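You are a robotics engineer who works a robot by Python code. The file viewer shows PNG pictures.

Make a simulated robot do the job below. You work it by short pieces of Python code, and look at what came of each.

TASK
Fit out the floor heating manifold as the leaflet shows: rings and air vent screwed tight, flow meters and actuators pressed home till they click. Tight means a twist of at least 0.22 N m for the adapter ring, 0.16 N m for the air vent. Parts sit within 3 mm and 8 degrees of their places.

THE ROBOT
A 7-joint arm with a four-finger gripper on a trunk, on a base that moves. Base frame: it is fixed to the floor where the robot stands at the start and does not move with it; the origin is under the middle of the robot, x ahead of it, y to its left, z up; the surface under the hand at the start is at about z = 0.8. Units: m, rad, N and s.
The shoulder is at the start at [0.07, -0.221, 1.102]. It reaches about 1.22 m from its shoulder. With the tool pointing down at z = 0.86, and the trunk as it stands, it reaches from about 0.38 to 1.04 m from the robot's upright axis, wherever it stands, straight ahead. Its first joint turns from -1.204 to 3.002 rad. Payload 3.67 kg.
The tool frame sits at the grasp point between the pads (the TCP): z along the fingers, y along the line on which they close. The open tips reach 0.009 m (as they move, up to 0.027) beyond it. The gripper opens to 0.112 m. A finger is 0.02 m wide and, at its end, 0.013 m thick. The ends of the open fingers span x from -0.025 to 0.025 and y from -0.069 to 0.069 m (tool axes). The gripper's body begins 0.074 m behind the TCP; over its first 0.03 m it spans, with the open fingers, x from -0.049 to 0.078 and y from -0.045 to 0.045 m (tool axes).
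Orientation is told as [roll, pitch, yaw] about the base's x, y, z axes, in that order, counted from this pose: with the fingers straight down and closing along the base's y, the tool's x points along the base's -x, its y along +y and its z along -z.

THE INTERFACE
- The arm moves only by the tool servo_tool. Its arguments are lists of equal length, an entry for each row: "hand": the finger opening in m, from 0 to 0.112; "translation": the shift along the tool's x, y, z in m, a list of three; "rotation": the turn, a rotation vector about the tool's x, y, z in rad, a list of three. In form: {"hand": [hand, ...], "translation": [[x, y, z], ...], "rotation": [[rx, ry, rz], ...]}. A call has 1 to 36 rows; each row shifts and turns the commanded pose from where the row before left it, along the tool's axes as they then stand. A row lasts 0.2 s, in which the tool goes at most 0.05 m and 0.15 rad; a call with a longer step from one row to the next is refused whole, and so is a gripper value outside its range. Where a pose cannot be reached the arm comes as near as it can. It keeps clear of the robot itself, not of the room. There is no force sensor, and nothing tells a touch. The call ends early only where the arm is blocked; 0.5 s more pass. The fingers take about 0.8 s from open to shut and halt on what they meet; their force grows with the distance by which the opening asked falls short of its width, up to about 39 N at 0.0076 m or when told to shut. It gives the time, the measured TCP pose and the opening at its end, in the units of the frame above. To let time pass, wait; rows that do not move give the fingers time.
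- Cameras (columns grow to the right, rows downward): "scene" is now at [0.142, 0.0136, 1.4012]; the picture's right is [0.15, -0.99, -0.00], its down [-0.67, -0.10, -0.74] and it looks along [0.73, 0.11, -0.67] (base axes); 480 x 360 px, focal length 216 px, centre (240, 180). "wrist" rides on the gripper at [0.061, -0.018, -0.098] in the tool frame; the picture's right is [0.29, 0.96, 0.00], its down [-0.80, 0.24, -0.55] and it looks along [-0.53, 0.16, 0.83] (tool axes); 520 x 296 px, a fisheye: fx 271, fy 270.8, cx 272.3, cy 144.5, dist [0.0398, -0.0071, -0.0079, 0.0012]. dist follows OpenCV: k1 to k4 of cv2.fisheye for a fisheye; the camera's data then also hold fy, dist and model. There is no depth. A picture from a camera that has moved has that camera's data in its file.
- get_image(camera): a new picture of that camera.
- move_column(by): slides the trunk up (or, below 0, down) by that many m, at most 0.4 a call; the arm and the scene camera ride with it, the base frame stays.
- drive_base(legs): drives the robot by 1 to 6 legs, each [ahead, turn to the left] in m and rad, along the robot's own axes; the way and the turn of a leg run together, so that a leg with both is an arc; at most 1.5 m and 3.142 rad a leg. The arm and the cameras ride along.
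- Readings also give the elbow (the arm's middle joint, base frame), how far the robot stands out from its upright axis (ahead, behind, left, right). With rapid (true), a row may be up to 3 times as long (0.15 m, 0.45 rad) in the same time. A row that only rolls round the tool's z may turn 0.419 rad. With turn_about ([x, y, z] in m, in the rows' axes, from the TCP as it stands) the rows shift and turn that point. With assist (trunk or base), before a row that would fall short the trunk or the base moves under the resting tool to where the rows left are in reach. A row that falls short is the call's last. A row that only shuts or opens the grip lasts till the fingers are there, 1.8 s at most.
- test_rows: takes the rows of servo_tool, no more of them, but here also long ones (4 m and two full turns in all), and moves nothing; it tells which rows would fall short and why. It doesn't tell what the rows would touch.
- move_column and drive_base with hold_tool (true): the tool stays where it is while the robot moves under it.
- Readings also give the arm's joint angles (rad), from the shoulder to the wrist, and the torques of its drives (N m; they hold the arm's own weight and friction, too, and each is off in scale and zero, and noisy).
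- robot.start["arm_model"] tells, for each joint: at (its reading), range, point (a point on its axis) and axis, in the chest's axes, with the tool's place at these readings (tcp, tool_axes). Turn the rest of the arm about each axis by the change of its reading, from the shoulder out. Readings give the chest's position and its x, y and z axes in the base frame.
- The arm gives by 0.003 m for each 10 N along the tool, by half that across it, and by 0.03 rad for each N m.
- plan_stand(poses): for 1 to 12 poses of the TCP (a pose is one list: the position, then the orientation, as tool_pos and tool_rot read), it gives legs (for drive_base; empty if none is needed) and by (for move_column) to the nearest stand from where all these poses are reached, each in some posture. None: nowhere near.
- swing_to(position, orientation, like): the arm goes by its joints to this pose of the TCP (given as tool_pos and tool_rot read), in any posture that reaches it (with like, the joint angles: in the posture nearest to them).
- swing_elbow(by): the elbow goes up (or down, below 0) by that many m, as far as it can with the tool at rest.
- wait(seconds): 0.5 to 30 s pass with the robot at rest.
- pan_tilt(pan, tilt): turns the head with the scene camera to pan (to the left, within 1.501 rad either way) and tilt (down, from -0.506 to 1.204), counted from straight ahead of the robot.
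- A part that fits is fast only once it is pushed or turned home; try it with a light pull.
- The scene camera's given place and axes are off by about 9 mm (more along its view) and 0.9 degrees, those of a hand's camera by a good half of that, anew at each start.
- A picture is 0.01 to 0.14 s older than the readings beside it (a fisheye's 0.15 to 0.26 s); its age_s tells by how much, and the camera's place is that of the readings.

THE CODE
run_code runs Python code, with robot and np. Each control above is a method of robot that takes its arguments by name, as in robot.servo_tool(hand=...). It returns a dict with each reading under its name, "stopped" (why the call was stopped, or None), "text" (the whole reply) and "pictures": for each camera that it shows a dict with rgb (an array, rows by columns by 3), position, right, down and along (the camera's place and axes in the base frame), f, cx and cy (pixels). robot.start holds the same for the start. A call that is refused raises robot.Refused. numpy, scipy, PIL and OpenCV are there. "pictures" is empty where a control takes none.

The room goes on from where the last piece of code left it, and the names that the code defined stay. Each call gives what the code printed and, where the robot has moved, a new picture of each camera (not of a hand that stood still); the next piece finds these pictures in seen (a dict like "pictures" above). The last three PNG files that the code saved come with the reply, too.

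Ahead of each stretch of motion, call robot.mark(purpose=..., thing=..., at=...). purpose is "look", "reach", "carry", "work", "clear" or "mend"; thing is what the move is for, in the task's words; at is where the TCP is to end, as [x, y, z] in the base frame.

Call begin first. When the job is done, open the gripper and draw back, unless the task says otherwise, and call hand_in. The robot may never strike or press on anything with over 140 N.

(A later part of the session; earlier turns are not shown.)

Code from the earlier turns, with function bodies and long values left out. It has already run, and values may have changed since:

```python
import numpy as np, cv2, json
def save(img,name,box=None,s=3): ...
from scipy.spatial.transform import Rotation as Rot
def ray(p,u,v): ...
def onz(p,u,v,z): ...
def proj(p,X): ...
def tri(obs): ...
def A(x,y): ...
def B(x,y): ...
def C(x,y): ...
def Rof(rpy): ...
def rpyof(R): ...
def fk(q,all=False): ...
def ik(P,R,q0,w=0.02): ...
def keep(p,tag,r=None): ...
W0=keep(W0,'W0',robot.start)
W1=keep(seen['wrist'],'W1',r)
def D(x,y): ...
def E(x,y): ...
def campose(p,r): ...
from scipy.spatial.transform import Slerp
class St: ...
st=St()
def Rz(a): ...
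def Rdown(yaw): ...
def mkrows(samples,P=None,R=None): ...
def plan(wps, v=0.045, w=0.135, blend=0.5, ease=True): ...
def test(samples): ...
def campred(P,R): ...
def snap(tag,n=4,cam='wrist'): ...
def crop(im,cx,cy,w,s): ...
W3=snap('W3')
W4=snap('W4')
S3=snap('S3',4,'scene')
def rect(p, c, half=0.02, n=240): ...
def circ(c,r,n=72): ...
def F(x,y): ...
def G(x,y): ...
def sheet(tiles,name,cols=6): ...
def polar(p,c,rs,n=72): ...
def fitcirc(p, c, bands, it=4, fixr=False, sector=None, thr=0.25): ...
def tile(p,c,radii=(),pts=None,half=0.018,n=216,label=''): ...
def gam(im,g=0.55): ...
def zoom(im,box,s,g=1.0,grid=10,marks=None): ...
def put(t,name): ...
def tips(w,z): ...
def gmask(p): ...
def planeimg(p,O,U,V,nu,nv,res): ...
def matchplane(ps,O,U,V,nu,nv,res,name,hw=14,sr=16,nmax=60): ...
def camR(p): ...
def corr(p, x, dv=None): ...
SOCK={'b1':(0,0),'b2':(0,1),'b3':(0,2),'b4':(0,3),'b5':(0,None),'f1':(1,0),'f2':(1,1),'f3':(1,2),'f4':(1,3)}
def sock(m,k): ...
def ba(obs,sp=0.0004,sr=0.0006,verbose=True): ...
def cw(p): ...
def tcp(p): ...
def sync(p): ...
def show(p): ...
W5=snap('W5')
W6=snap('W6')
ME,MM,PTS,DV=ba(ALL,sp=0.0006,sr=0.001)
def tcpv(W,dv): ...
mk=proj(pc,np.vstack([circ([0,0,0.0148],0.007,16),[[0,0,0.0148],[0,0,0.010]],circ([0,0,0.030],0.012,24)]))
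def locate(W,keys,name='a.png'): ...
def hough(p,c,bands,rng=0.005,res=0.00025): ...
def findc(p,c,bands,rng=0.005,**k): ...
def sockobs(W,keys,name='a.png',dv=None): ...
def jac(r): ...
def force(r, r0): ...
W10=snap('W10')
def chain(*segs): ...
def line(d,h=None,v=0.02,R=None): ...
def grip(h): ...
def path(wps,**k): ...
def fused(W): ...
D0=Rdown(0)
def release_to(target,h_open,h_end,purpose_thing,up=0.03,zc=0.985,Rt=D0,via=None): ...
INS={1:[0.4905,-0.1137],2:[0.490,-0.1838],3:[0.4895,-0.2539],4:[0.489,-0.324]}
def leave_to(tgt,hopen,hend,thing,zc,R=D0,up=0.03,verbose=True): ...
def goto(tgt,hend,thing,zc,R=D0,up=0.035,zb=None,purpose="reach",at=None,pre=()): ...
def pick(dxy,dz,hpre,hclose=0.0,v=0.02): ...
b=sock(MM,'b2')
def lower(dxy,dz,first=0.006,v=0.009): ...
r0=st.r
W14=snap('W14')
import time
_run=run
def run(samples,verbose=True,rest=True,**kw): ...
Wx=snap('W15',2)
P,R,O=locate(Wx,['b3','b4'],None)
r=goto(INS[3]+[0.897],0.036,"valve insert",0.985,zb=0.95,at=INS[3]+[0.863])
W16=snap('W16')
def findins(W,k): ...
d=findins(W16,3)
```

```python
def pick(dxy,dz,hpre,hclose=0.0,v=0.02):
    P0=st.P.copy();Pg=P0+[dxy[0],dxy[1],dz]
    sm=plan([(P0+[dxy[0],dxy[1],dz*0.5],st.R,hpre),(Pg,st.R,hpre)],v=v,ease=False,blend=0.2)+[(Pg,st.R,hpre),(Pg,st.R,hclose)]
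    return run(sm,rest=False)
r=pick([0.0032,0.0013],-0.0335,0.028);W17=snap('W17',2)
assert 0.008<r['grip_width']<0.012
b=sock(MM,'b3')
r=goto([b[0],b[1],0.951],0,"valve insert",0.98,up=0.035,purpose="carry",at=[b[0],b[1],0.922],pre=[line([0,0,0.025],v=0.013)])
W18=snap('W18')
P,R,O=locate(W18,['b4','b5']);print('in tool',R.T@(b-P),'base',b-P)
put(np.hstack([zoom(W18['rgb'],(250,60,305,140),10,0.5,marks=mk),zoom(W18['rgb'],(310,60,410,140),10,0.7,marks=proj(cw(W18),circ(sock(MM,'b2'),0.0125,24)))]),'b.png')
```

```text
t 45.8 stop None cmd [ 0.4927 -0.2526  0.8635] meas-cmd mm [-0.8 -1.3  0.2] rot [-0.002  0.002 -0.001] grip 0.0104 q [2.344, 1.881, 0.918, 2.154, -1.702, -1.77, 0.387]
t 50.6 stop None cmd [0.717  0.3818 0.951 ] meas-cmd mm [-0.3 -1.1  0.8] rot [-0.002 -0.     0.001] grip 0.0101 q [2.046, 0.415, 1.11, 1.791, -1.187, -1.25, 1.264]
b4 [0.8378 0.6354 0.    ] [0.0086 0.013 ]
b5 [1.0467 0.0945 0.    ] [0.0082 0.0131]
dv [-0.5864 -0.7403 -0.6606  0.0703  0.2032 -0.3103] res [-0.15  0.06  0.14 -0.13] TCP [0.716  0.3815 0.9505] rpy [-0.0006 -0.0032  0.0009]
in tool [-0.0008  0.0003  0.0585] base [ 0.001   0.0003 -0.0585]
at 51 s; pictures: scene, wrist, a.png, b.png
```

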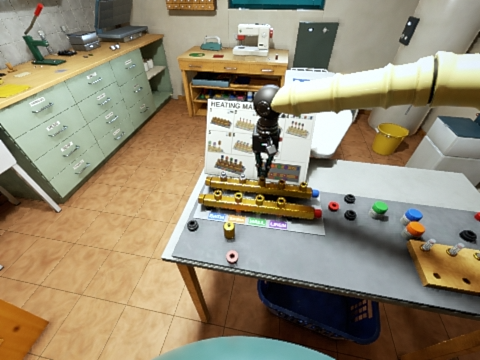

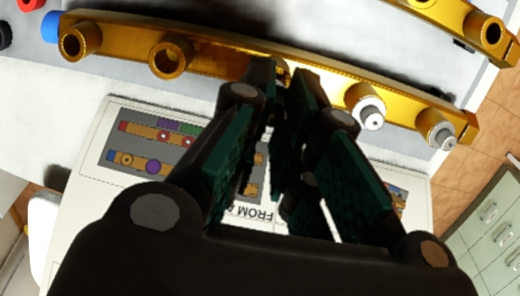

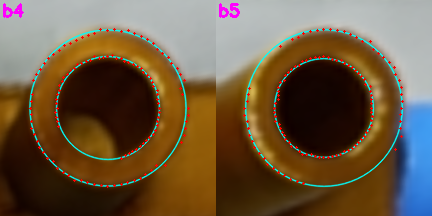

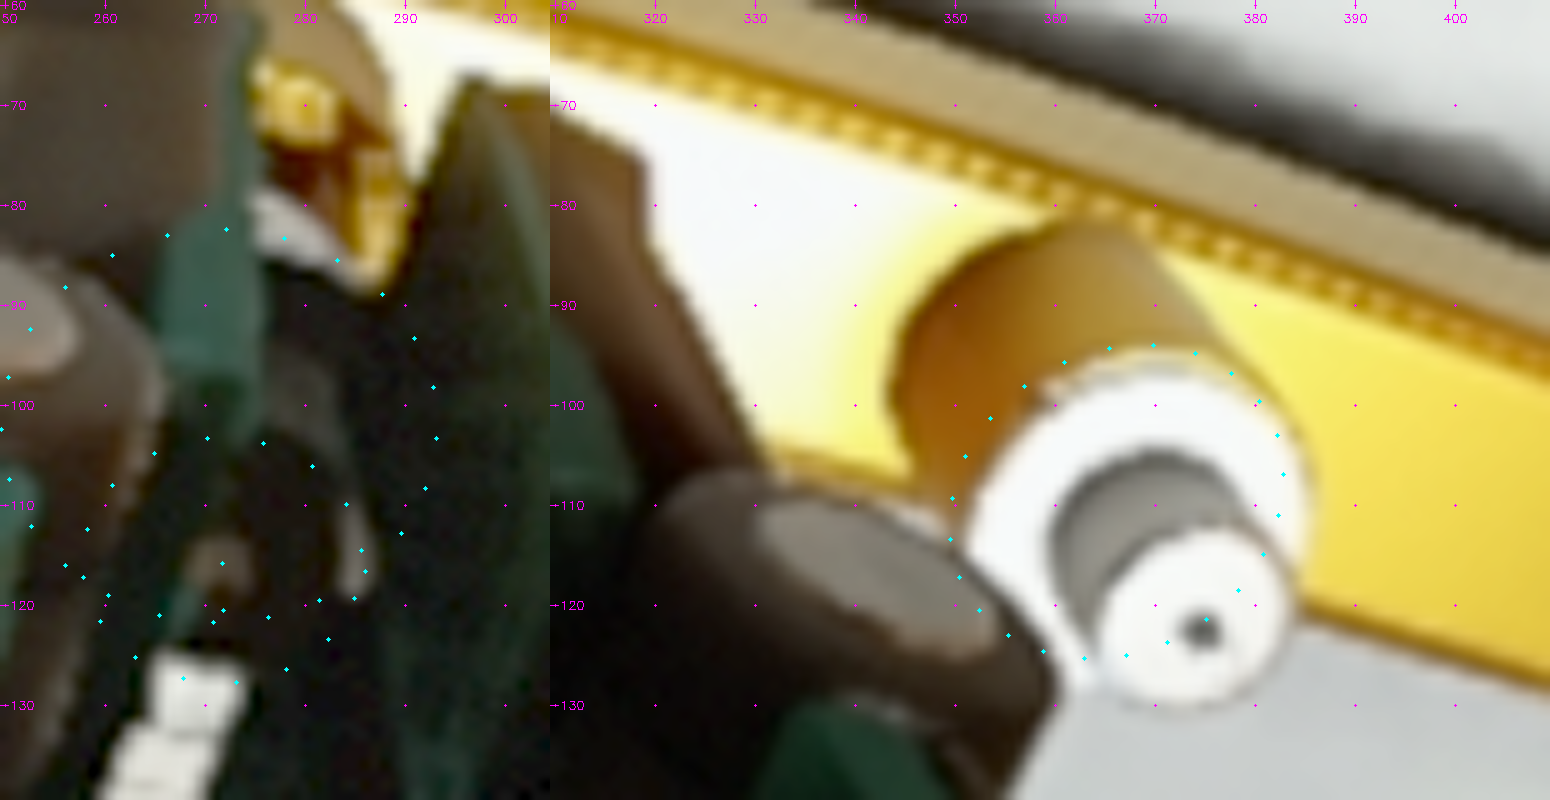

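```python
r0=st.r
r=lower([0.0005,0.0003],-0.029);W19=snap('W19');print(force(r,r0))
P,R,O=locate(W19,['b4','b5'],None);e=R.T@(b-P);print('in tool',e)
assert e[2]<0.0335
robot.mark(purpose="clear",thing="valve insert",at=(st.P+[0,0,0.03]).tolist())
run(chain(grip(0.034)),rest=False,verbose=False)
INS[4]=[0.4915,-0.3225]
r=goto(INS[4]+[0.897],0.036,"valve insert",0.985,zb=0.95,at=INS[4]+[0.863])
W20=snap('W20');print(r['elbow'])
d=findins(W20,4);print(d)
```

```text
t 51.7 stop None cmd [0.7175 0.3821 0.922 ] meas-cmd mm [ 0.2 -1.4  0.1] rot [ 0.     0.002 -0.001] grip 0.0101 q [2.019, 0.41, 1.089, 1.794, -1.213, -1.218, 1.274]
(array([-0.6, -0.5, -0.2]), array([ 0.48, -0.63, -1.08,  0.33, -0.38,  0.02, -0.02]))
b4 [-2.6748  1.8597  0.    ] [0.0082 0.0127]
b5 [-2.629   3.6978  0.    ] [0.0079 0.0126]
dv [ 1.2854 -0.8536  2.7054 -0.6302 -0.5091 -0.1317] res [ 0.11  0.15 -0.27 -0.07] TCP [0.7171 0.3811 0.9265] rpy [ 0.0014 -0.001   0.0004]
in tool [0.0002 0.0006 0.0345]
Traceback (most recent call last):
  File "code35", line 5, in <module>
    assert e[2]<0.0335
           ^^^^^^^^^^^
AssertionError
at 52 s; pictures: scene, wrist
```

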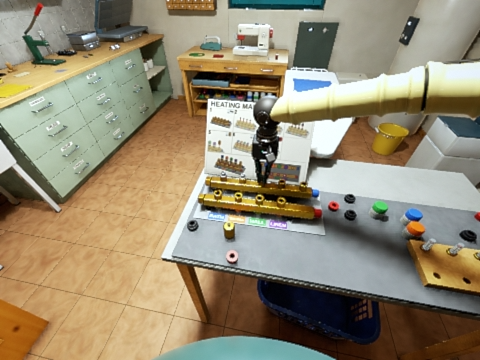

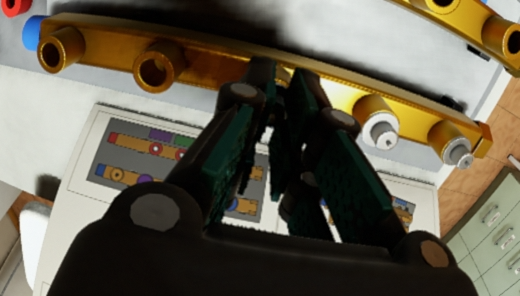

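```python
def run(samples,verbose=True,rest=True,**kw):
    samples=list(samples)
    if rest: samples=samples+[samples[-1]]*2
    return _run(samples,verbose,**kw)
robot.mark(purpose="clear",thing="valve insert",at=(st.P+[0,0,0.03]).tolist())
run(chain(grip(0.034)),rest=False,verbose=False)
Wx=snap('W19b',2);P,R,O=locate(Wx,['b4','b5'],None);print('in tool',R.T@(b-P))
put(zoom(Wx['rgb'],(230,50,330,150),7,0.6,marks=mk),'b.png')
INS[4]=[0.4915,-0.3225]
r=goto(INS[4]+[0.897],0.036,"valve insert",0.985,zb=0.95,at=INS[4]+[0.863])
W20=snap('W20');print(r['elbow'])
d=findins(W20,4);print(d)
```

```text
b4 [-0.0047  0.9784  0.    ] [0.0085 0.0131]
b5 [0.0239 0.1996 0.    ] [0.0082 0.0131]
dv [ 0.3863 -1.171  -0.8314  0.0597  0.005  -0.0054] res [-0.2  -0.03  0.21  0.03] TCP [0.717  0.3811 0.9224] rpy [ 0.0008 -0.0011 -0.0016]
in tool [0.0001 0.0006 0.0304]
t 57.3 stop None cmd [ 0.4915 -0.3225  0.897 ] meas-cmd mm [-1.8 -1.2  2.2] rot [ 0.     0.    -0.001] grip 0.0358 q [2.304, 1.894, 1.066, 2.053, -1.681, -1.847, 0.253]
[0.0308, -0.3983, 1.0001]
flange [ 0.4926 -0.3219  0.835 ] [0.0125] top [ 0.4924 -0.3215  0.847 ] [0.0067] TCP [ 0.4903 -0.323   0.8984]
[ 0.0021  0.0013 -0.0574]
at 57 s; pictures: scene, wrist, b.png, a.png
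```

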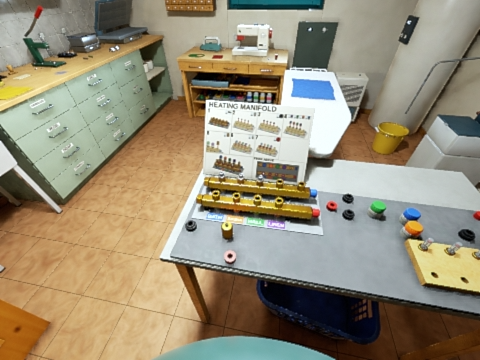

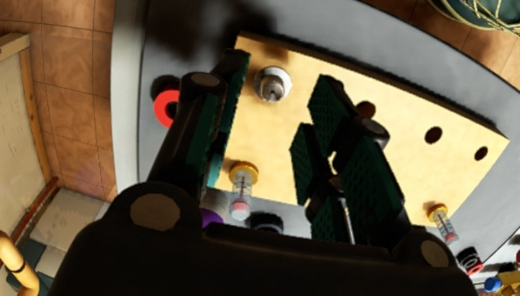

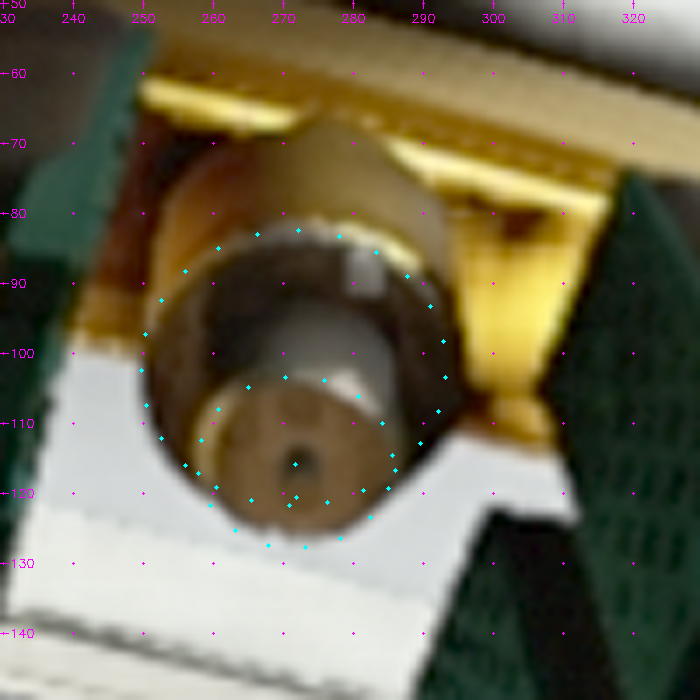

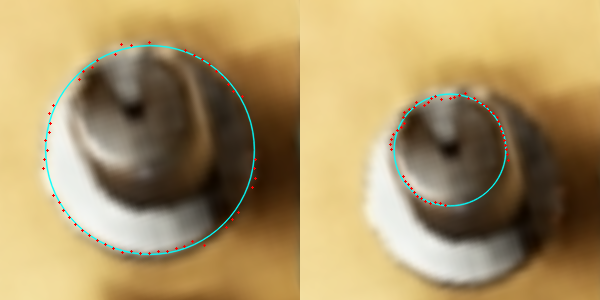

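```python
print(st.r['robot x, y, heading'],st.r['chest position'],st.r['chest axes'])
r=pick([0.0015,0.0013],-0.0338,0.028);W21=snap('W21',2)
assert 0.008<r['grip_width']<0.012
b=sock(MM,'b4')
r=goto([b[0],b[1],0.951],0,"valve insert",0.98,up=0.035,purpose="carry",at=[b[0],b[1],0.922],pre=[line([0,0,0.025],v=0.013)])
W22=snap('W22')
print(st.r['robot x, y, heading'],st.r['chest position'],st.r['chest axes'])
print({k:proj(cw(W22),sock(MM,k))[0].round() for k in SOCK})
P,R,O=locate(W22,['b5','f1','f2']);print('in tool',R.T@(b-P),'base',b-P)
put(np.hstack([zoom(W22['rgb'],(250,60,305,140),10,0.5,marks=mk),zoom(W18['rgb'],(250,60,305,140),10,0.5,marks=mk)]),'b.png')
```

```text
[0.0143, 0.3301, 0.052] [0.0131, 0.3188, 1.1028] [[0.9986, 0.0524, -0.0002], [-0.0524, 0.9986, 0.0075], [0.0006, -0.0075, 1.0]]
t 58.6 stop None cmd [ 0.493  -0.3212  0.8632] meas-cmd mm [-2.3 -2.3  1.2] rot [ 0.001 -0.001 -0.002] grip 0.0105 q [2.274, 1.904, 1.016, 2.04, -1.712, -1.773, 0.239]
t 63.5 stop None cmd [0.7184 0.3116 0.951 ] meas-cmd mm [0.2 0.6 2.4] rot [ 0.001 -0.003 -0.002] grip 0.0104 q [2.033, 0.553, 1.127, 1.852, -1.237, -1.295, 1.218]
[0.0143, 0.3301, 0.052] [0.0126, 0.3278, 1.1013] [[0.9986, 0.0528, -0.0001], [-0.0528, 0.9986, 0.0004], [0.0002, -0.0004, 1.0]]
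{'b1': array([485., 148.]), 'b2': array([436., 131.]), 'b3': array([364., 108.]), 'b4': array([268.,  81.]), 'b5': array([157.,  57.]), 'f1': array([532.,  65.]), 'f2': array([488.,  30.]), 'f3': array([416., -14.]), 'f4': array([310., -58.])}
b5 [1.2226 0.211  0.    ] [0.0084 0.013 ]
Traceback (most recent call last):
  File "code24", line 6, in locate
    o=sockobs(W,keys,name)
  File "code25", line 20, in sockobs
    c,R_,pts=findc(p,sock(MM,k),SB)
             ~~~~~^^^^^^^^^^^^^^^^^
  File "code25", line 16, in findc
    def findc(p,c,bands,rng=0.005,**k): return fitcirc(p,hough(p,c,bands,rng),bands,**k)
                                               ~~~~~~~^^^^^^^^^^^^^^^^^^^^^^^^^^^^^^^^^^
  File "code13", line 25, in fitcirc
    pts=np.array(pts);J=pts[:,2].astype(int)
                        ~~~^^^^^
IndexError: too many indices for array: array is 1-dimensional, but 2 were indexed
at 63 s; pictures: scene, wrist
```

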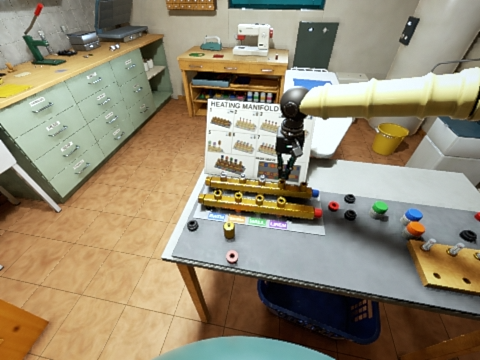

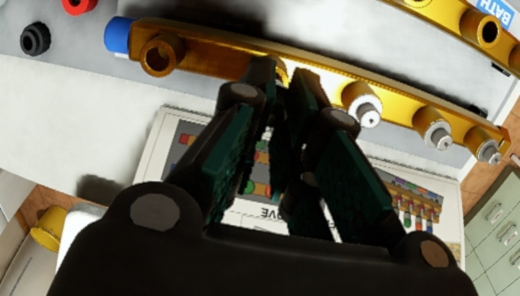

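```python
P,R,O=locate(W22,['b5','f2']);print('in tool',R.T@(b-P),'base',b-P)
put(np.hstack([zoom(W22['rgb'],(250,60,305,140),10,0.5,marks=mk),zoom(W18['rgb'],(250,60,305,140),10,0.5,marks=mk)]),'b.png')
```

```text
b5 [1.2226 0.211  0.    ] [0.0084 0.013 ]
f2 [0.0552 2.3967 0.    ] [0.0084 0.0132]
dv [-0.4863 -0.6883 -1.6008 -0.3179  0.1354 -0.3746] res [ 0.02 -0.1  -0.12  0.04] TCP [0.718  0.3128 0.9513] rpy [ 0.0028 -0.0017 -0.0019]
in tool [-0.0003 -0.0013  0.0592] base [ 0.0004 -0.0011 -0.0593]
at 63 s; pictures: a.png, b.png
```

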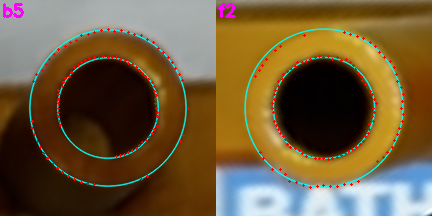

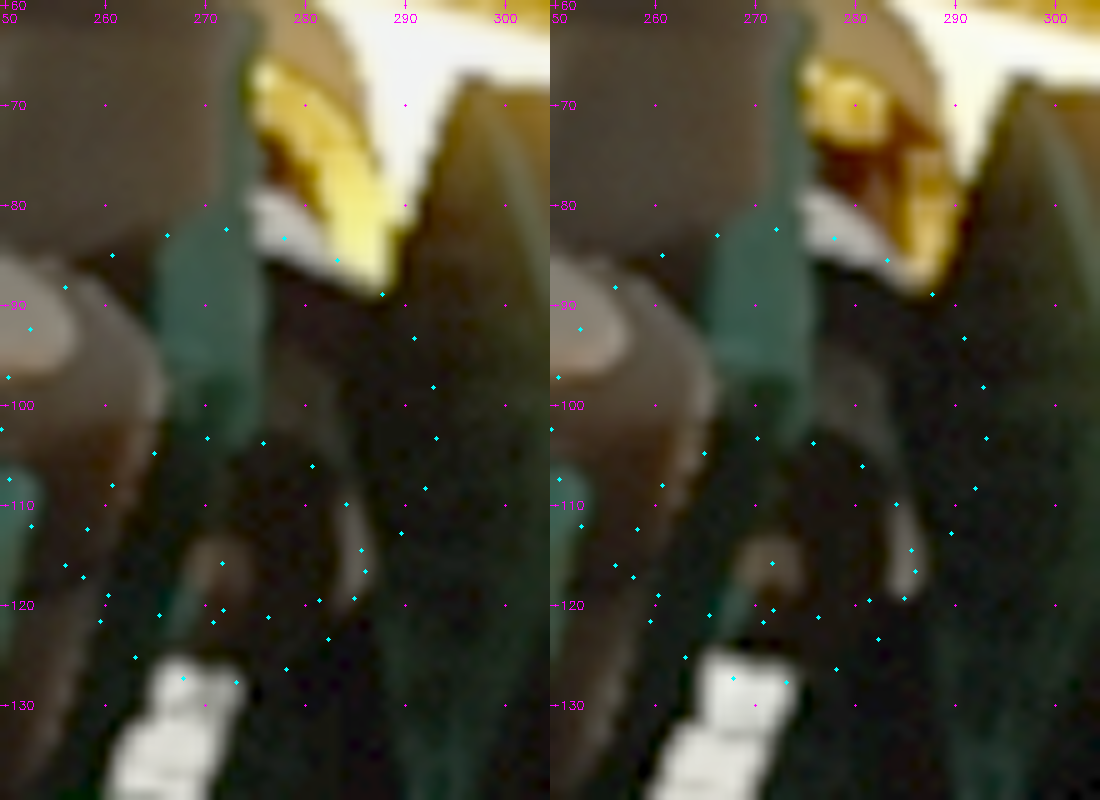

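```python
r0=st.r
r=lower([0.0002,-0.0008],-0.030);W23=snap('W23');print(force(r,r0))
P,R,O=locate(W23,['b5'],None);e=R.T@(b-P);print('in tool',e)
assert e[2]<0.0335
robot.mark(purpose="clear",thing="valve insert",at=(st.P+[0,0,0.03]).tolist())
run(chain(grip(0.034)),rest=False,verbose=False)
W24=snap('W24',2)
put(zoom(W24['rgb'],(230,50,480,170),5,0.7,marks=mk),'b.png')
tiles=[]
for n,c,Ws in [('A',[0.677,0.066],[W0,W3,W22]),('B',[0.755,0.06],[W0,W22,W24]),('C',[0.54,0.597],[W1,W3]),('D',[0.65,-0.27],[W0,W4,W5,W6])]:
    for W in Ws: tiles.append(tile(cw(W),c+[0.828],[0.01,0.02],half=0.035,n=280,label=n+W['tag']))
sheet([gam(t,0.6) for t in tiles],'a.png',4)
```

```text
t 64.7 stop None cmd [0.7186 0.3108 0.921 ] meas-cmd mm [0.8 0.3 2.8] rot [ 0.003 -0.003 -0.002] grip 0.0104 q [2.0, 0.552, 1.108, 1.859, -1.272, -1.262, 1.23]
(array([-2.3, -5.8,  1.2]), array([-0.2 ,  2.96, -1.  ,  0.41, -0.48, -0.29, -0.11]))
b5 [ 0.1733 -0.0319  0.    ] [0.0085 0.013 ]
dv [-0.1328  0.0042 -0.0638  0.0059  0.032  -0.0101] res [ 0.   -0.01] TCP [0.7177 0.3116 0.9235] rpy [ 0.0026 -0.0004 -0.0003]
in tool [-0.0007 -0.0001  0.0315]
at 65 s; pictures: scene, wrist, b.png, a.png
```

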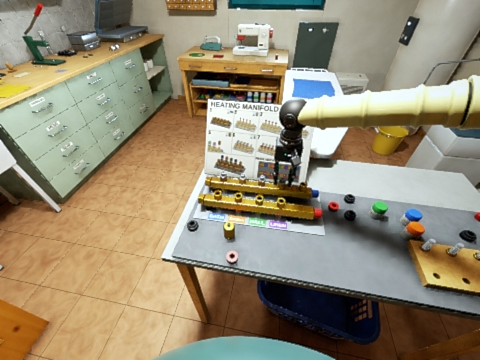

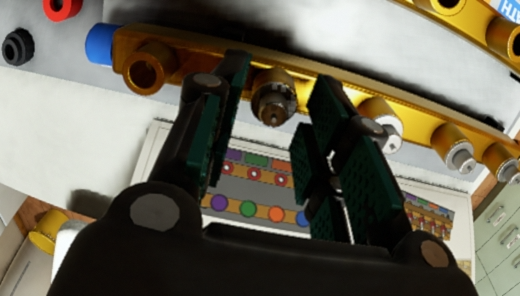

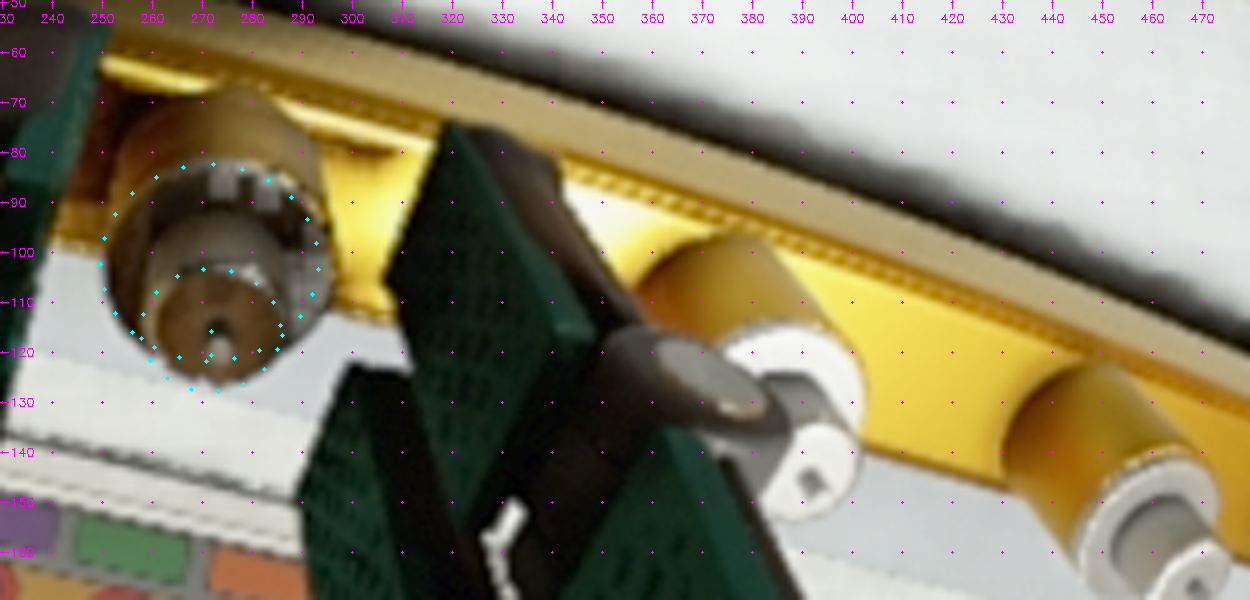

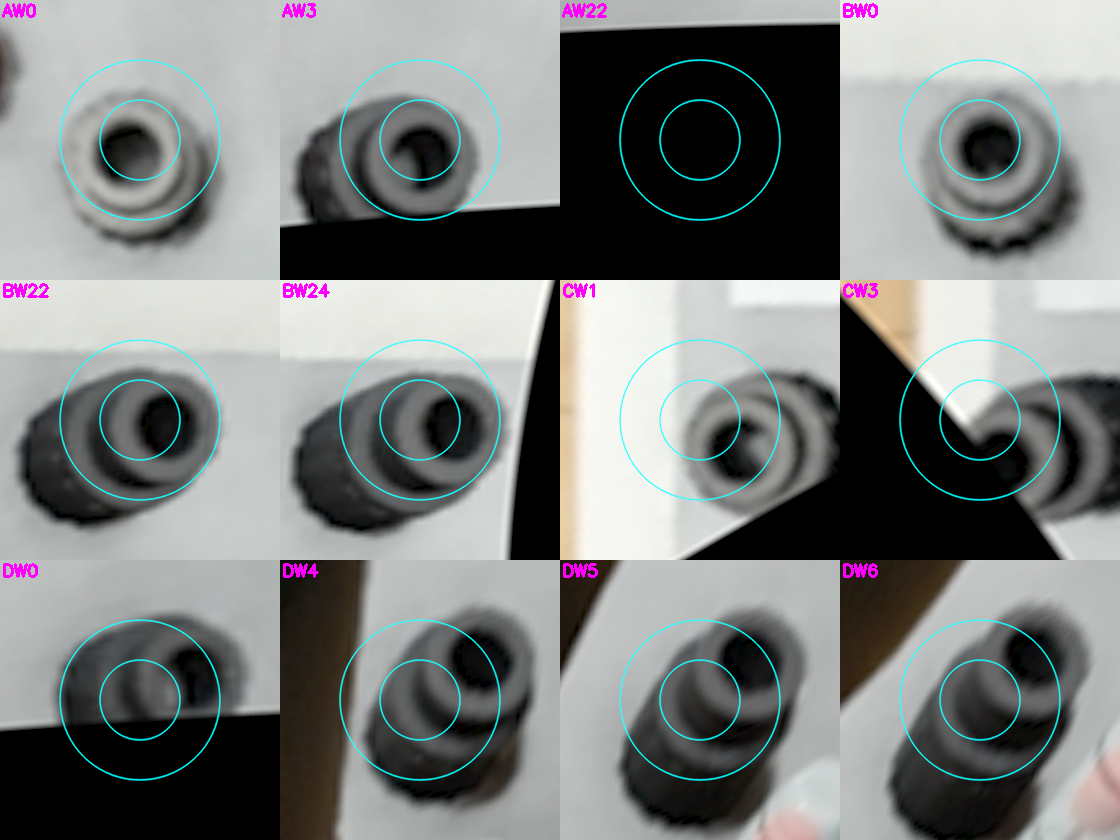

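```python
RB=[(0.0076,0.0012,1),(0.0135,0.0012,0)]
def gW(W,g=0.55): return dict(W,rgb=gam(W['rgb'],g))
tiles=[];RING={}
for n,c,Ws in [('A',[0.673,0.068],[W0,W3]),('B',[0.7525,0.058],[W0,W22,W24]),('C',[0.533,0.587],[W1]),('D',[0.657,-0.281],[W4,W5,W6])]:
    o=[]
    for W in Ws:
        p=cw(gW(W));cc,R_,pts=findc(p,c+[0.833],RB,rng=0.004);o.append((p,*proj(p,cc)[0]));print(n,W['tag'],cc,R_)
        tiles.append(tile(p,cc,R_,pts,half=0.03,n=280,label=n+W['tag']))
    if len(o)>1: RING[n]=tri(o)[0];print(n,tri(o))
sheet(tiles,'a.png',5)
def cyl(c,prof,n=28): return np.vstack([circ([c[0],c[1],z],r_,n) for r_,z in prof])
prof=[(0.0135,0.833),(0.0135,0.826),(0.018,0.826),(0.018,0.811)]
put(np.hstack([zoom(W22['rgb'],(10,15,60,65),14,0.55,marks=proj(cw(W22),cyl(RING['B'],prof))),zoom(W6['rgb'],(40,178,90,228),14,0.55,marks=proj(cw(W6),cyl(RING['D'],prof)))]),'b.png')
```

```text
A W0 [0.6713 0.0678 0.833 ] [0.0077 0.0122]
A W3 [0.6707 0.0693 0.833 ] [0.0079 0.0137]
A (array([0.6714, 0.068 , 0.8314]), [[0.1, -0.2], [-0.0, 0.2]])
B W0 [0.7496 0.0568 0.833 ] [0.0073 0.0128]
B W22 [0.7511 0.0587 0.833 ] [0.0076 0.0134]
B W24 [0.7502 0.058  0.833 ] [0.0077 0.0135]
B (array([0.751 , 0.057 , 0.8316]), [[-0.1, 0.4], [-0.2, -0.7], [0.4, 0.2]])
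C W1 [0.5328 0.5844 0.833 ] [0.0073 0.0137]
D W4 [ 0.6546 -0.282   0.833 ] [0.0075 0.0135]
D W5 [ 0.6524 -0.2783  0.833 ] [0.0075 0.0134]
D W6 [ 0.6518 -0.278   0.833 ] [0.0073 0.0133]
D (array([ 0.6605, -0.2844,  0.8272]), [[0.9, 0.5], [-0.7, 0.0], [-0.3, -0.6]])
at 65 s; pictures: a.png, b.png
```

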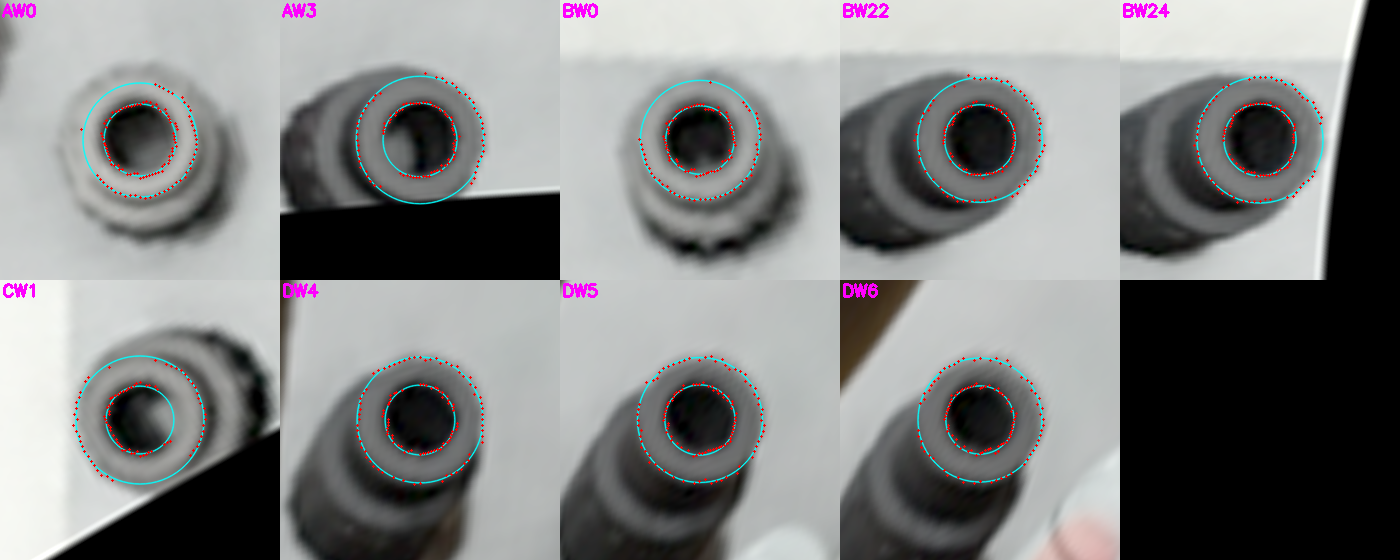

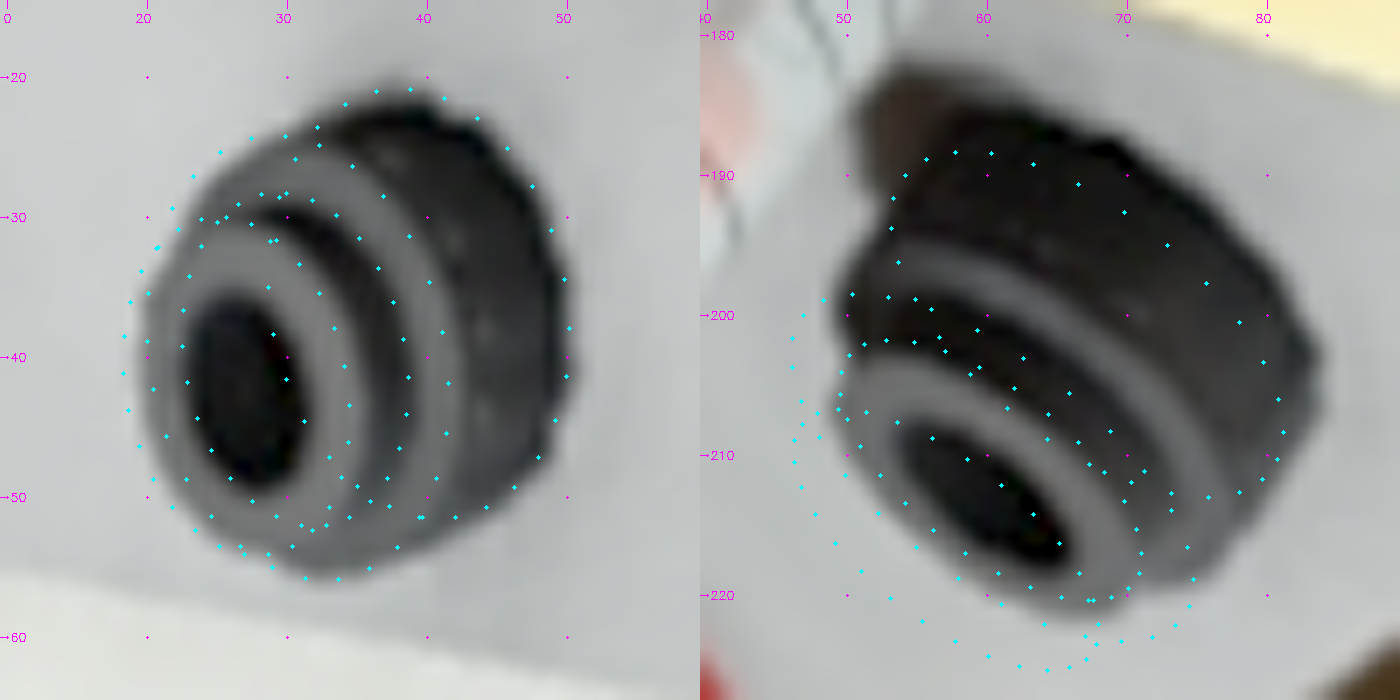

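```python
RING={'A':[0.6713,0.068],'B':[0.7508,0.0572],'C':[0.5325,0.5845],'D':[0.655,-0.281]}
def goto(tgt,hend,thing,zc,R=D0,up=0.035,zb=None,purpose="reach",at=None,pre=(),yaw0=None,yaw1=None,down=0.0,dry=False,w=0.14):
    # one flowing move; yaw0 -> yaw1 gives the way round for large turns
    t=np.array(tgt,float)
    def seg():
        P0=st.P.copy();d=(t-P0)*[1,1,0];L=np.linalg.norm(d);u=d/L;k=min(0.06,L/3)
        a=P0+u*k;a[2]=zc;b=t-u*k;b[2]=zc if zb is None else zb
        pts=([P0+[0,0,up]] if up>0 else [])+[a,(a+b)/2,b]+([t+[0,0,down]] if down>0 else [])+[t]
        s=np.cumsum([np.linalg.norm(q-p_) for p_,q in zip([P0]+pts[:-1],pts)]);s0=up*0.7;s1=s[-1]-down*0.7
        f=np.clip((s-s0)/(s1-s0),0,1)
        if up>0: f[0]=0
        if yaw1 is None:
            Rs=Slerp([0,1],Rot.from_matrix([st.R,R]));Rl=[Rs(x).as_matrix() for x in f]
        else:
            y0=st.yaw;Rl=[Rdown(y0+(yaw1-y0)*x) if x>0 else st.R for x in f]
        hs=[st.h+(hend-st.h)*min(1,x*1.3) for x in f]
        return plan(list(zip(pts,Rl,hs)),w=w)
    sm=chain(*pre,seg)
    if len(sm)>34: print('rows',len(sm))
    txt=robot.test_rows(**mkrows(sm[:36]))['text']
    if dry: print(len(sm),txt);return sm
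    if 'every row' not in txt: print(txt);raise Exception('reach')
    robot.mark(purpose=purpose,thing=thing,at=(t if at is None else np.array(at)).tolist())
    if len(sm)>34:
        run(sm[:30],rest=False,verbose=False);r=run(sm[30:])
    else: r=run(sm)
    if yaw1 is not None: st.yaw=yaw1
    return r
st.yaw=0.0
def findring(W,c,z=0.8316,bands=RB,name='a.png',g=0.55,rng=0.005):
    p,P,R=fused(gW(W,g));cc,R_,pts=findc(p,list(c[:2])+[z],bands,rng=rng)
    put(np.hstack([tile(p,cc,R_,pts,half=0.03,n=520),cv2.resize(gam(W['rgb'],0.7)[0:200,170:370],(520,520),interpolation=cv2.INTER_CUBIC)]),name)
    print('centre',cc,R_,'TCP',P,'d',cc-P);return cc-P
r=goto(RING['A']+[0.878],0.056,"adapter ring",0.965,zb=0.93,at=RING['A']+[0.8405],yaw1=np.pi/2,down=0.015)
W25=snap('W25');d=findring(W25,RING['A']);print(r['elbow'])
```

```text
t 69.0 stop None cmd [0.6713 0.068  0.878 ] meas-cmd mm [-0.2 -1.7  0. ] rot [-0.002  -0.004  -0.0028] grip 0.0555 q [1.951, 1.056, 1.103, 2.063, -1.475, -1.368, -0.562]
centre [0.6683 0.0635 0.8316] [0.0066 0.0141] TCP [0.6705 0.0673 0.8781] d [-0.0022 -0.0038 -0.0465]
[0.3869, -0.3142, 1.1914]
at 69 s; pictures: scene, wrist, a.png
```

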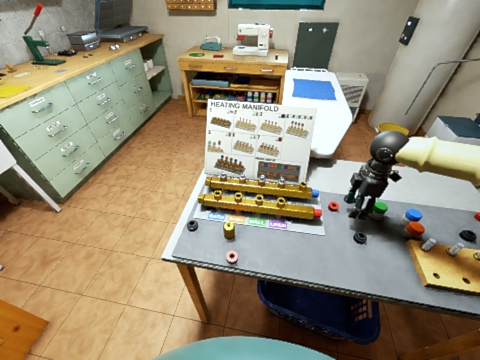

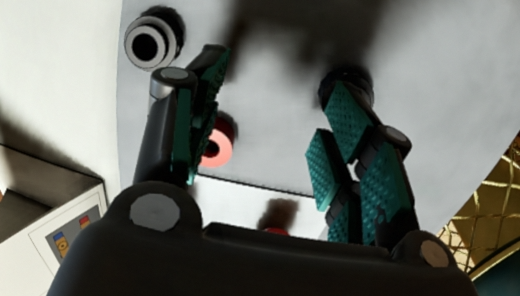

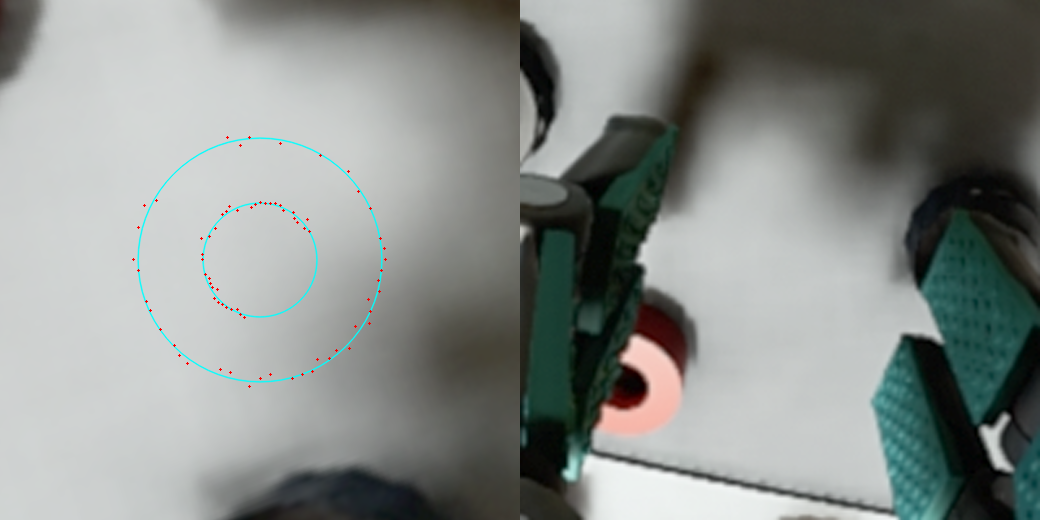

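```python
S5=snap('S5',4,'scene')
put(np.hstack([zoom(S3['rgb'],(320,170,400,260),8),zoom(S5['rgb'],(320,170,400,260),8)]),'b.png')
p,P,R=fused(gW(W25,0.5))
put(np.hstack([zoom(W25['rgb'],(305,55,385,125),9,0.45),cv2.resize(tile(p,[0.62,0.06,0.812],[0.018],half=0.04,n=630),(630,630))]),'a.png')
for n,c,z,bd in [('B',RING['B'],0.8316,RB),('red1',[0.70,0.12],0.829,[(0.0075,0.0012,0),(0.017,0.0012,0)])]:
    cc,R_,pts=findc(p,list(c)+[z],bd);print(n,cc,R_)
print(onz(S5,350,212,0.825),onz(S5,360,237,0.825))
```

```text
B [0.7519 0.0588 0.8316] [0.0081 0.0138]
red1 [0.7012 0.122  0.829 ] [0.0074 0.0177]
[0.6899 0.0754 0.825 ] [0.5923 0.0618 0.825 ]
at 69 s; pictures: b.png, a.png
```

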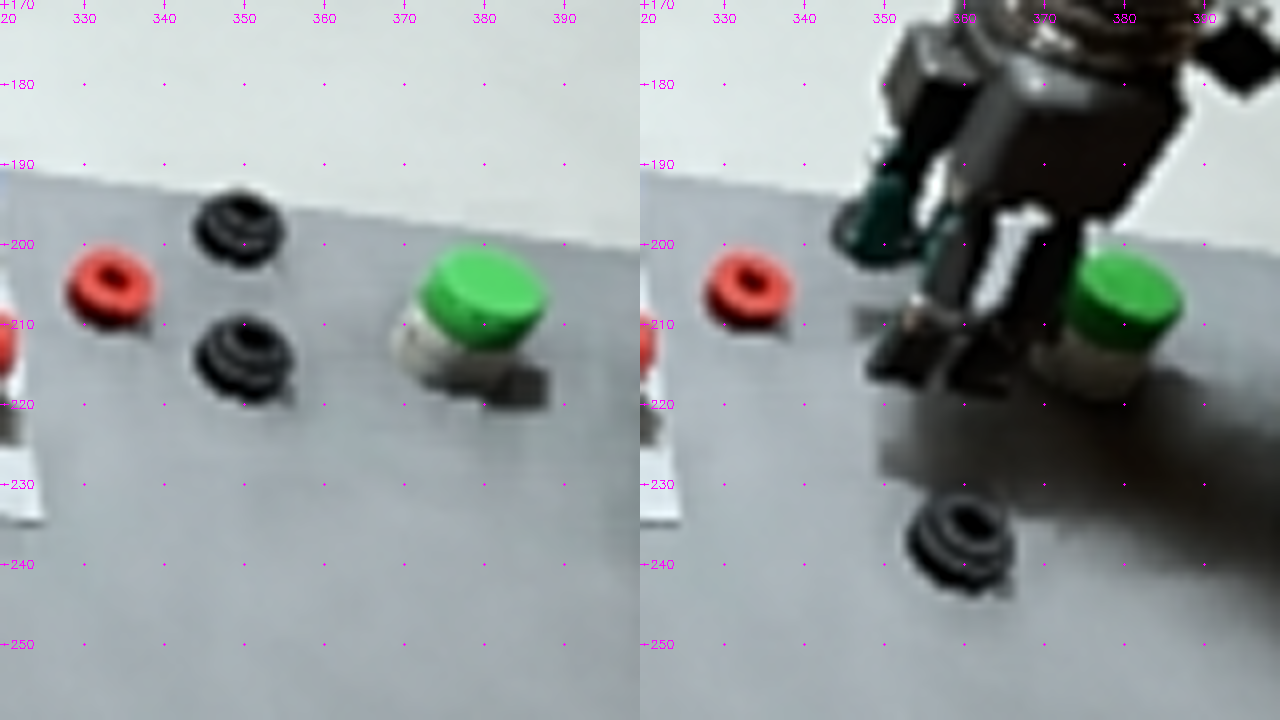

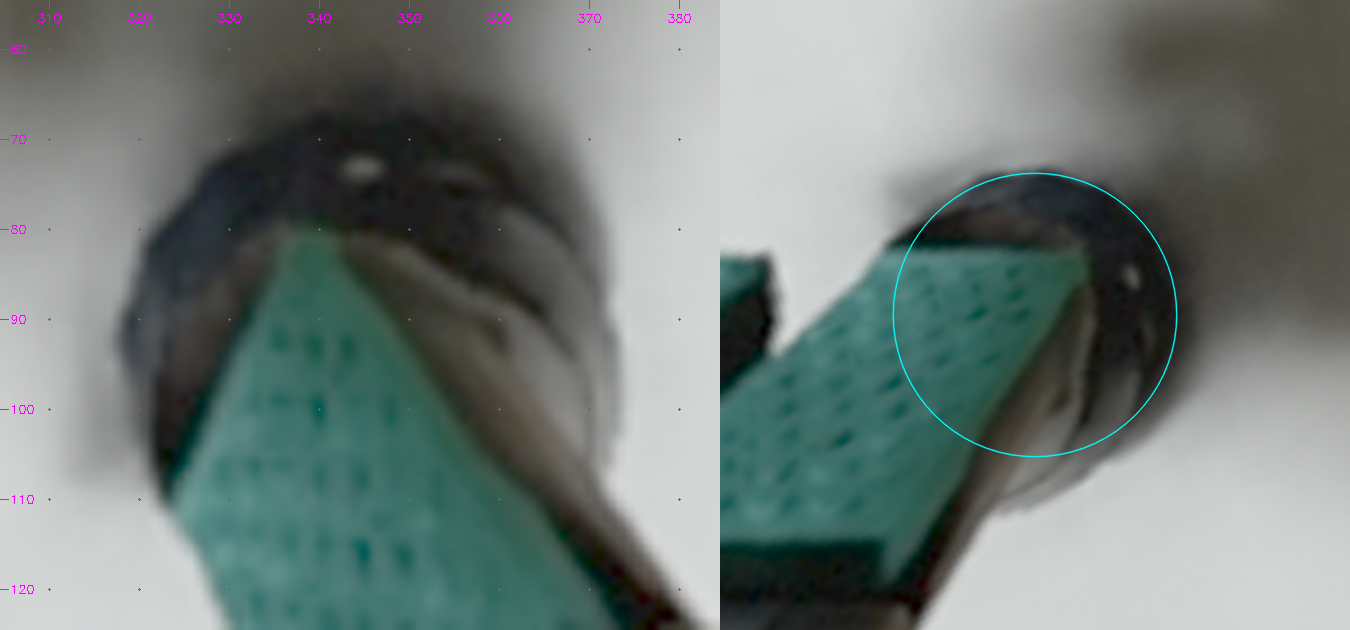

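```python
time.sleep(0.5)
W26=snap('W26');S6=snap('S6',4,'scene');print(W26['age_s'],S6['age_s'])
put(cv2.resize(W26['rgb'],None,fx=2.5,fy=2.5,interpolation=cv2.INTER_CUBIC),'a.png')
put(zoom(S6['rgb'],(320,170,400,260),8),'b.png')
```

```text
0.182 0.045
at 69 s; pictures: a.png, b.png
```

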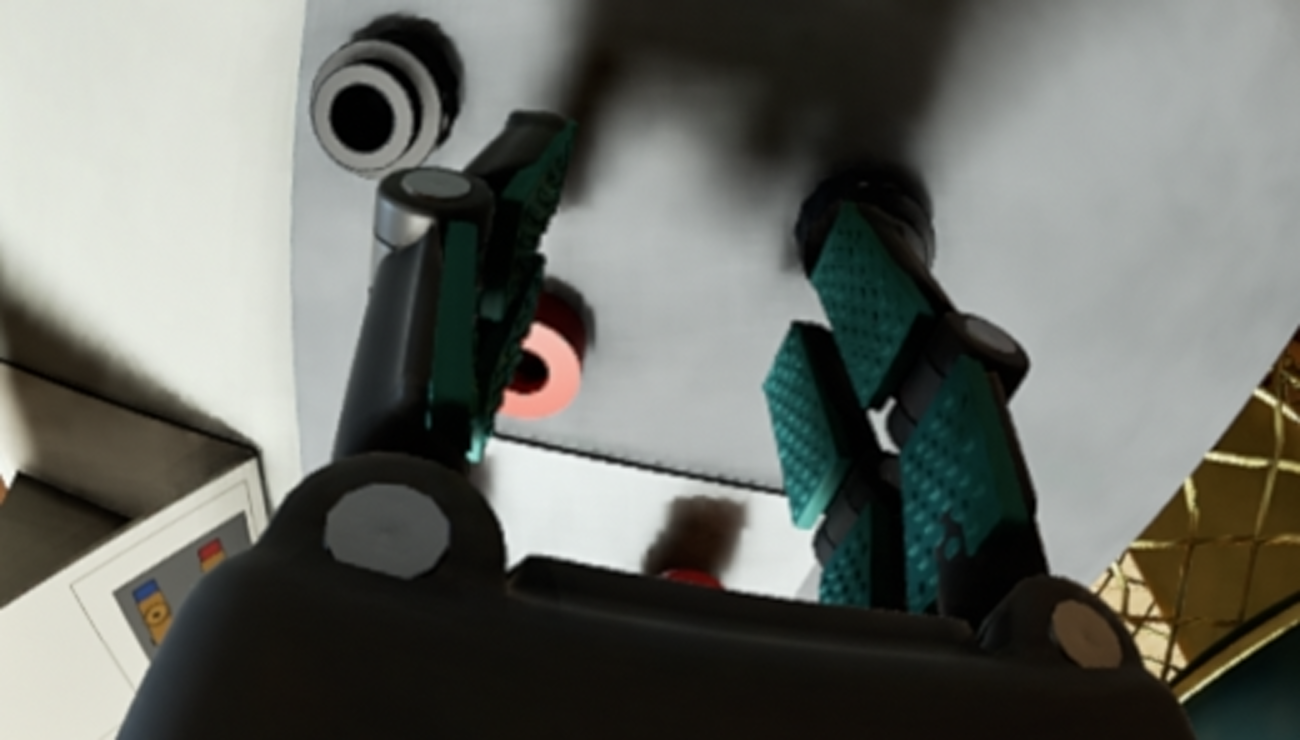

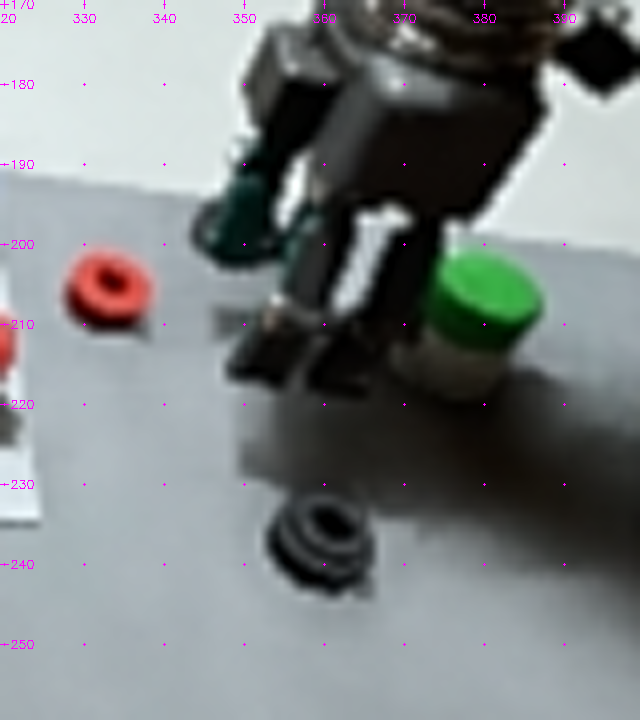

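```python
r=robot.wait(seconds=0.6);st.r=r;print(r['time'])
W26=snap('W26');S6=snap('S6',4,'scene')
put(cv2.resize(W26['rgb'],None,fx=2.5,fy=2.5,interpolation=cv2.INTER_CUBIC),'a.png')
put(zoom(S6['rgb'],(320,170,420,290),7),'b.png')
```

```text
69.6
at 70 s; pictures: scene, wrist, a.png, b.png
```

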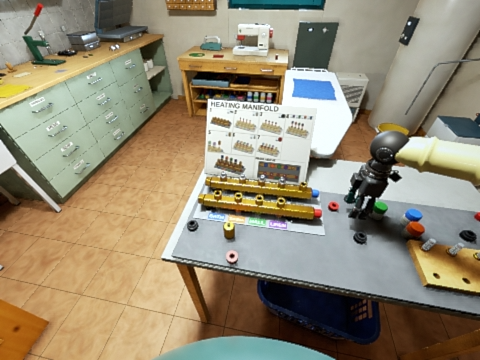

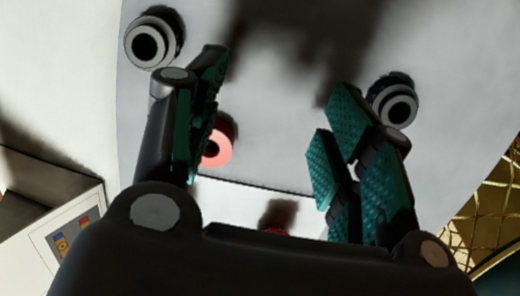

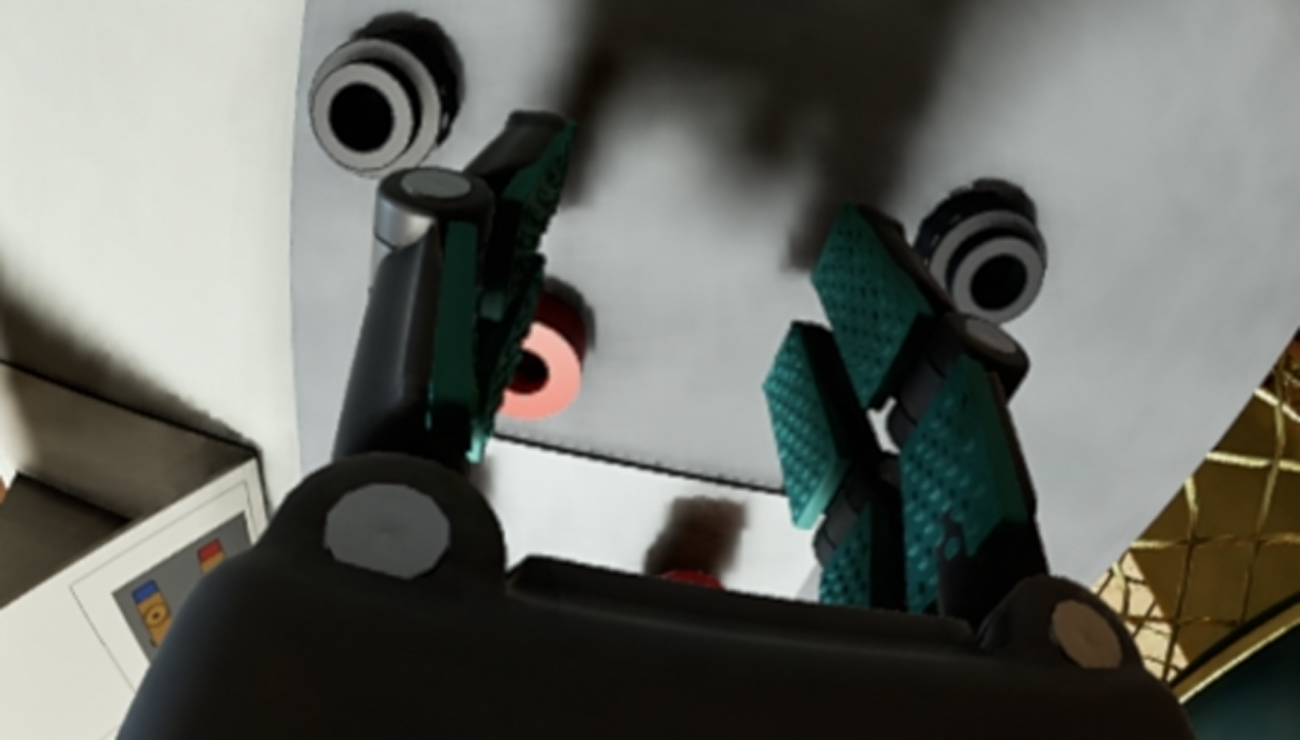

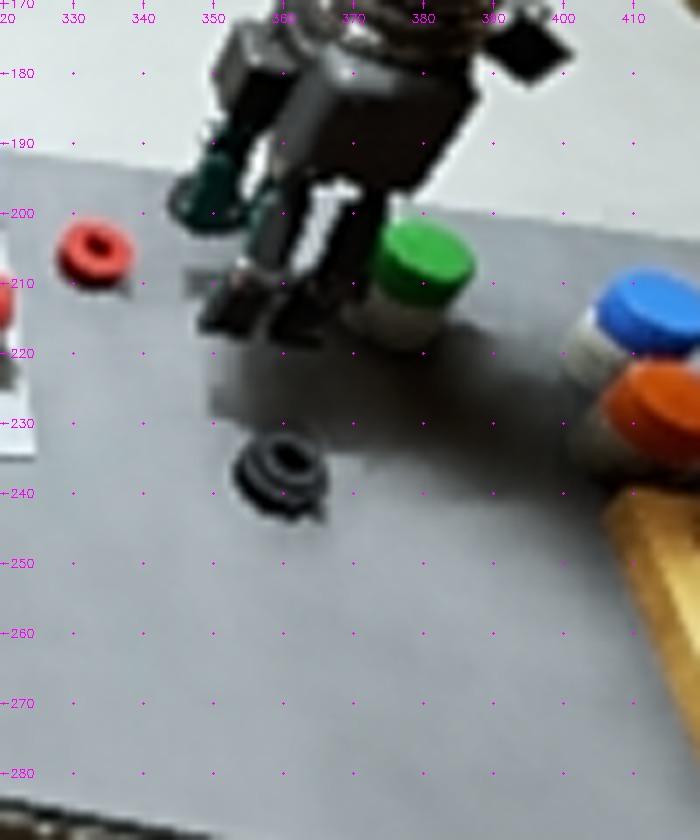

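```python
p,P,R=fused(gW(W26));c0=onz(p,400,112.5,0.8316);cc,R_,pts=findc(p,c0,RB);print(c0,cc,R_)
RING['A']=list(cc[:2]-[0.0005,0.001])
robot.mark(purpose="mend",thing="adapter ring",at=RING['A']+[0.8405])
st.yaw=2.0
r=run(plan([(RING['A']+[0.872],Rdown(st.yaw),0.056)]))
W27=snap('W27');d=findring(W27,RING['A'])
```

```text
[0.5839 0.0553 0.8316] [0.5845 0.0555 0.8316] [0.0081 0.0137]
t 71.2 stop None cmd [0.584  0.0545 0.872 ] meas-cmd mm [-0.8 -2.7 -1.2] rot [ 0.0043 -0.0046 -0.002 ] grip 0.0555 q [1.997, 1.189, 1.068, 2.265, -1.52, -1.389, -0.913]
centre [0.5855 0.0553 0.8316] [0.008  0.0137] TCP [0.5834 0.0533 0.8714] d [ 0.0021  0.002  -0.0398]
at 71 s; pictures: scene, wrist, a.png
```

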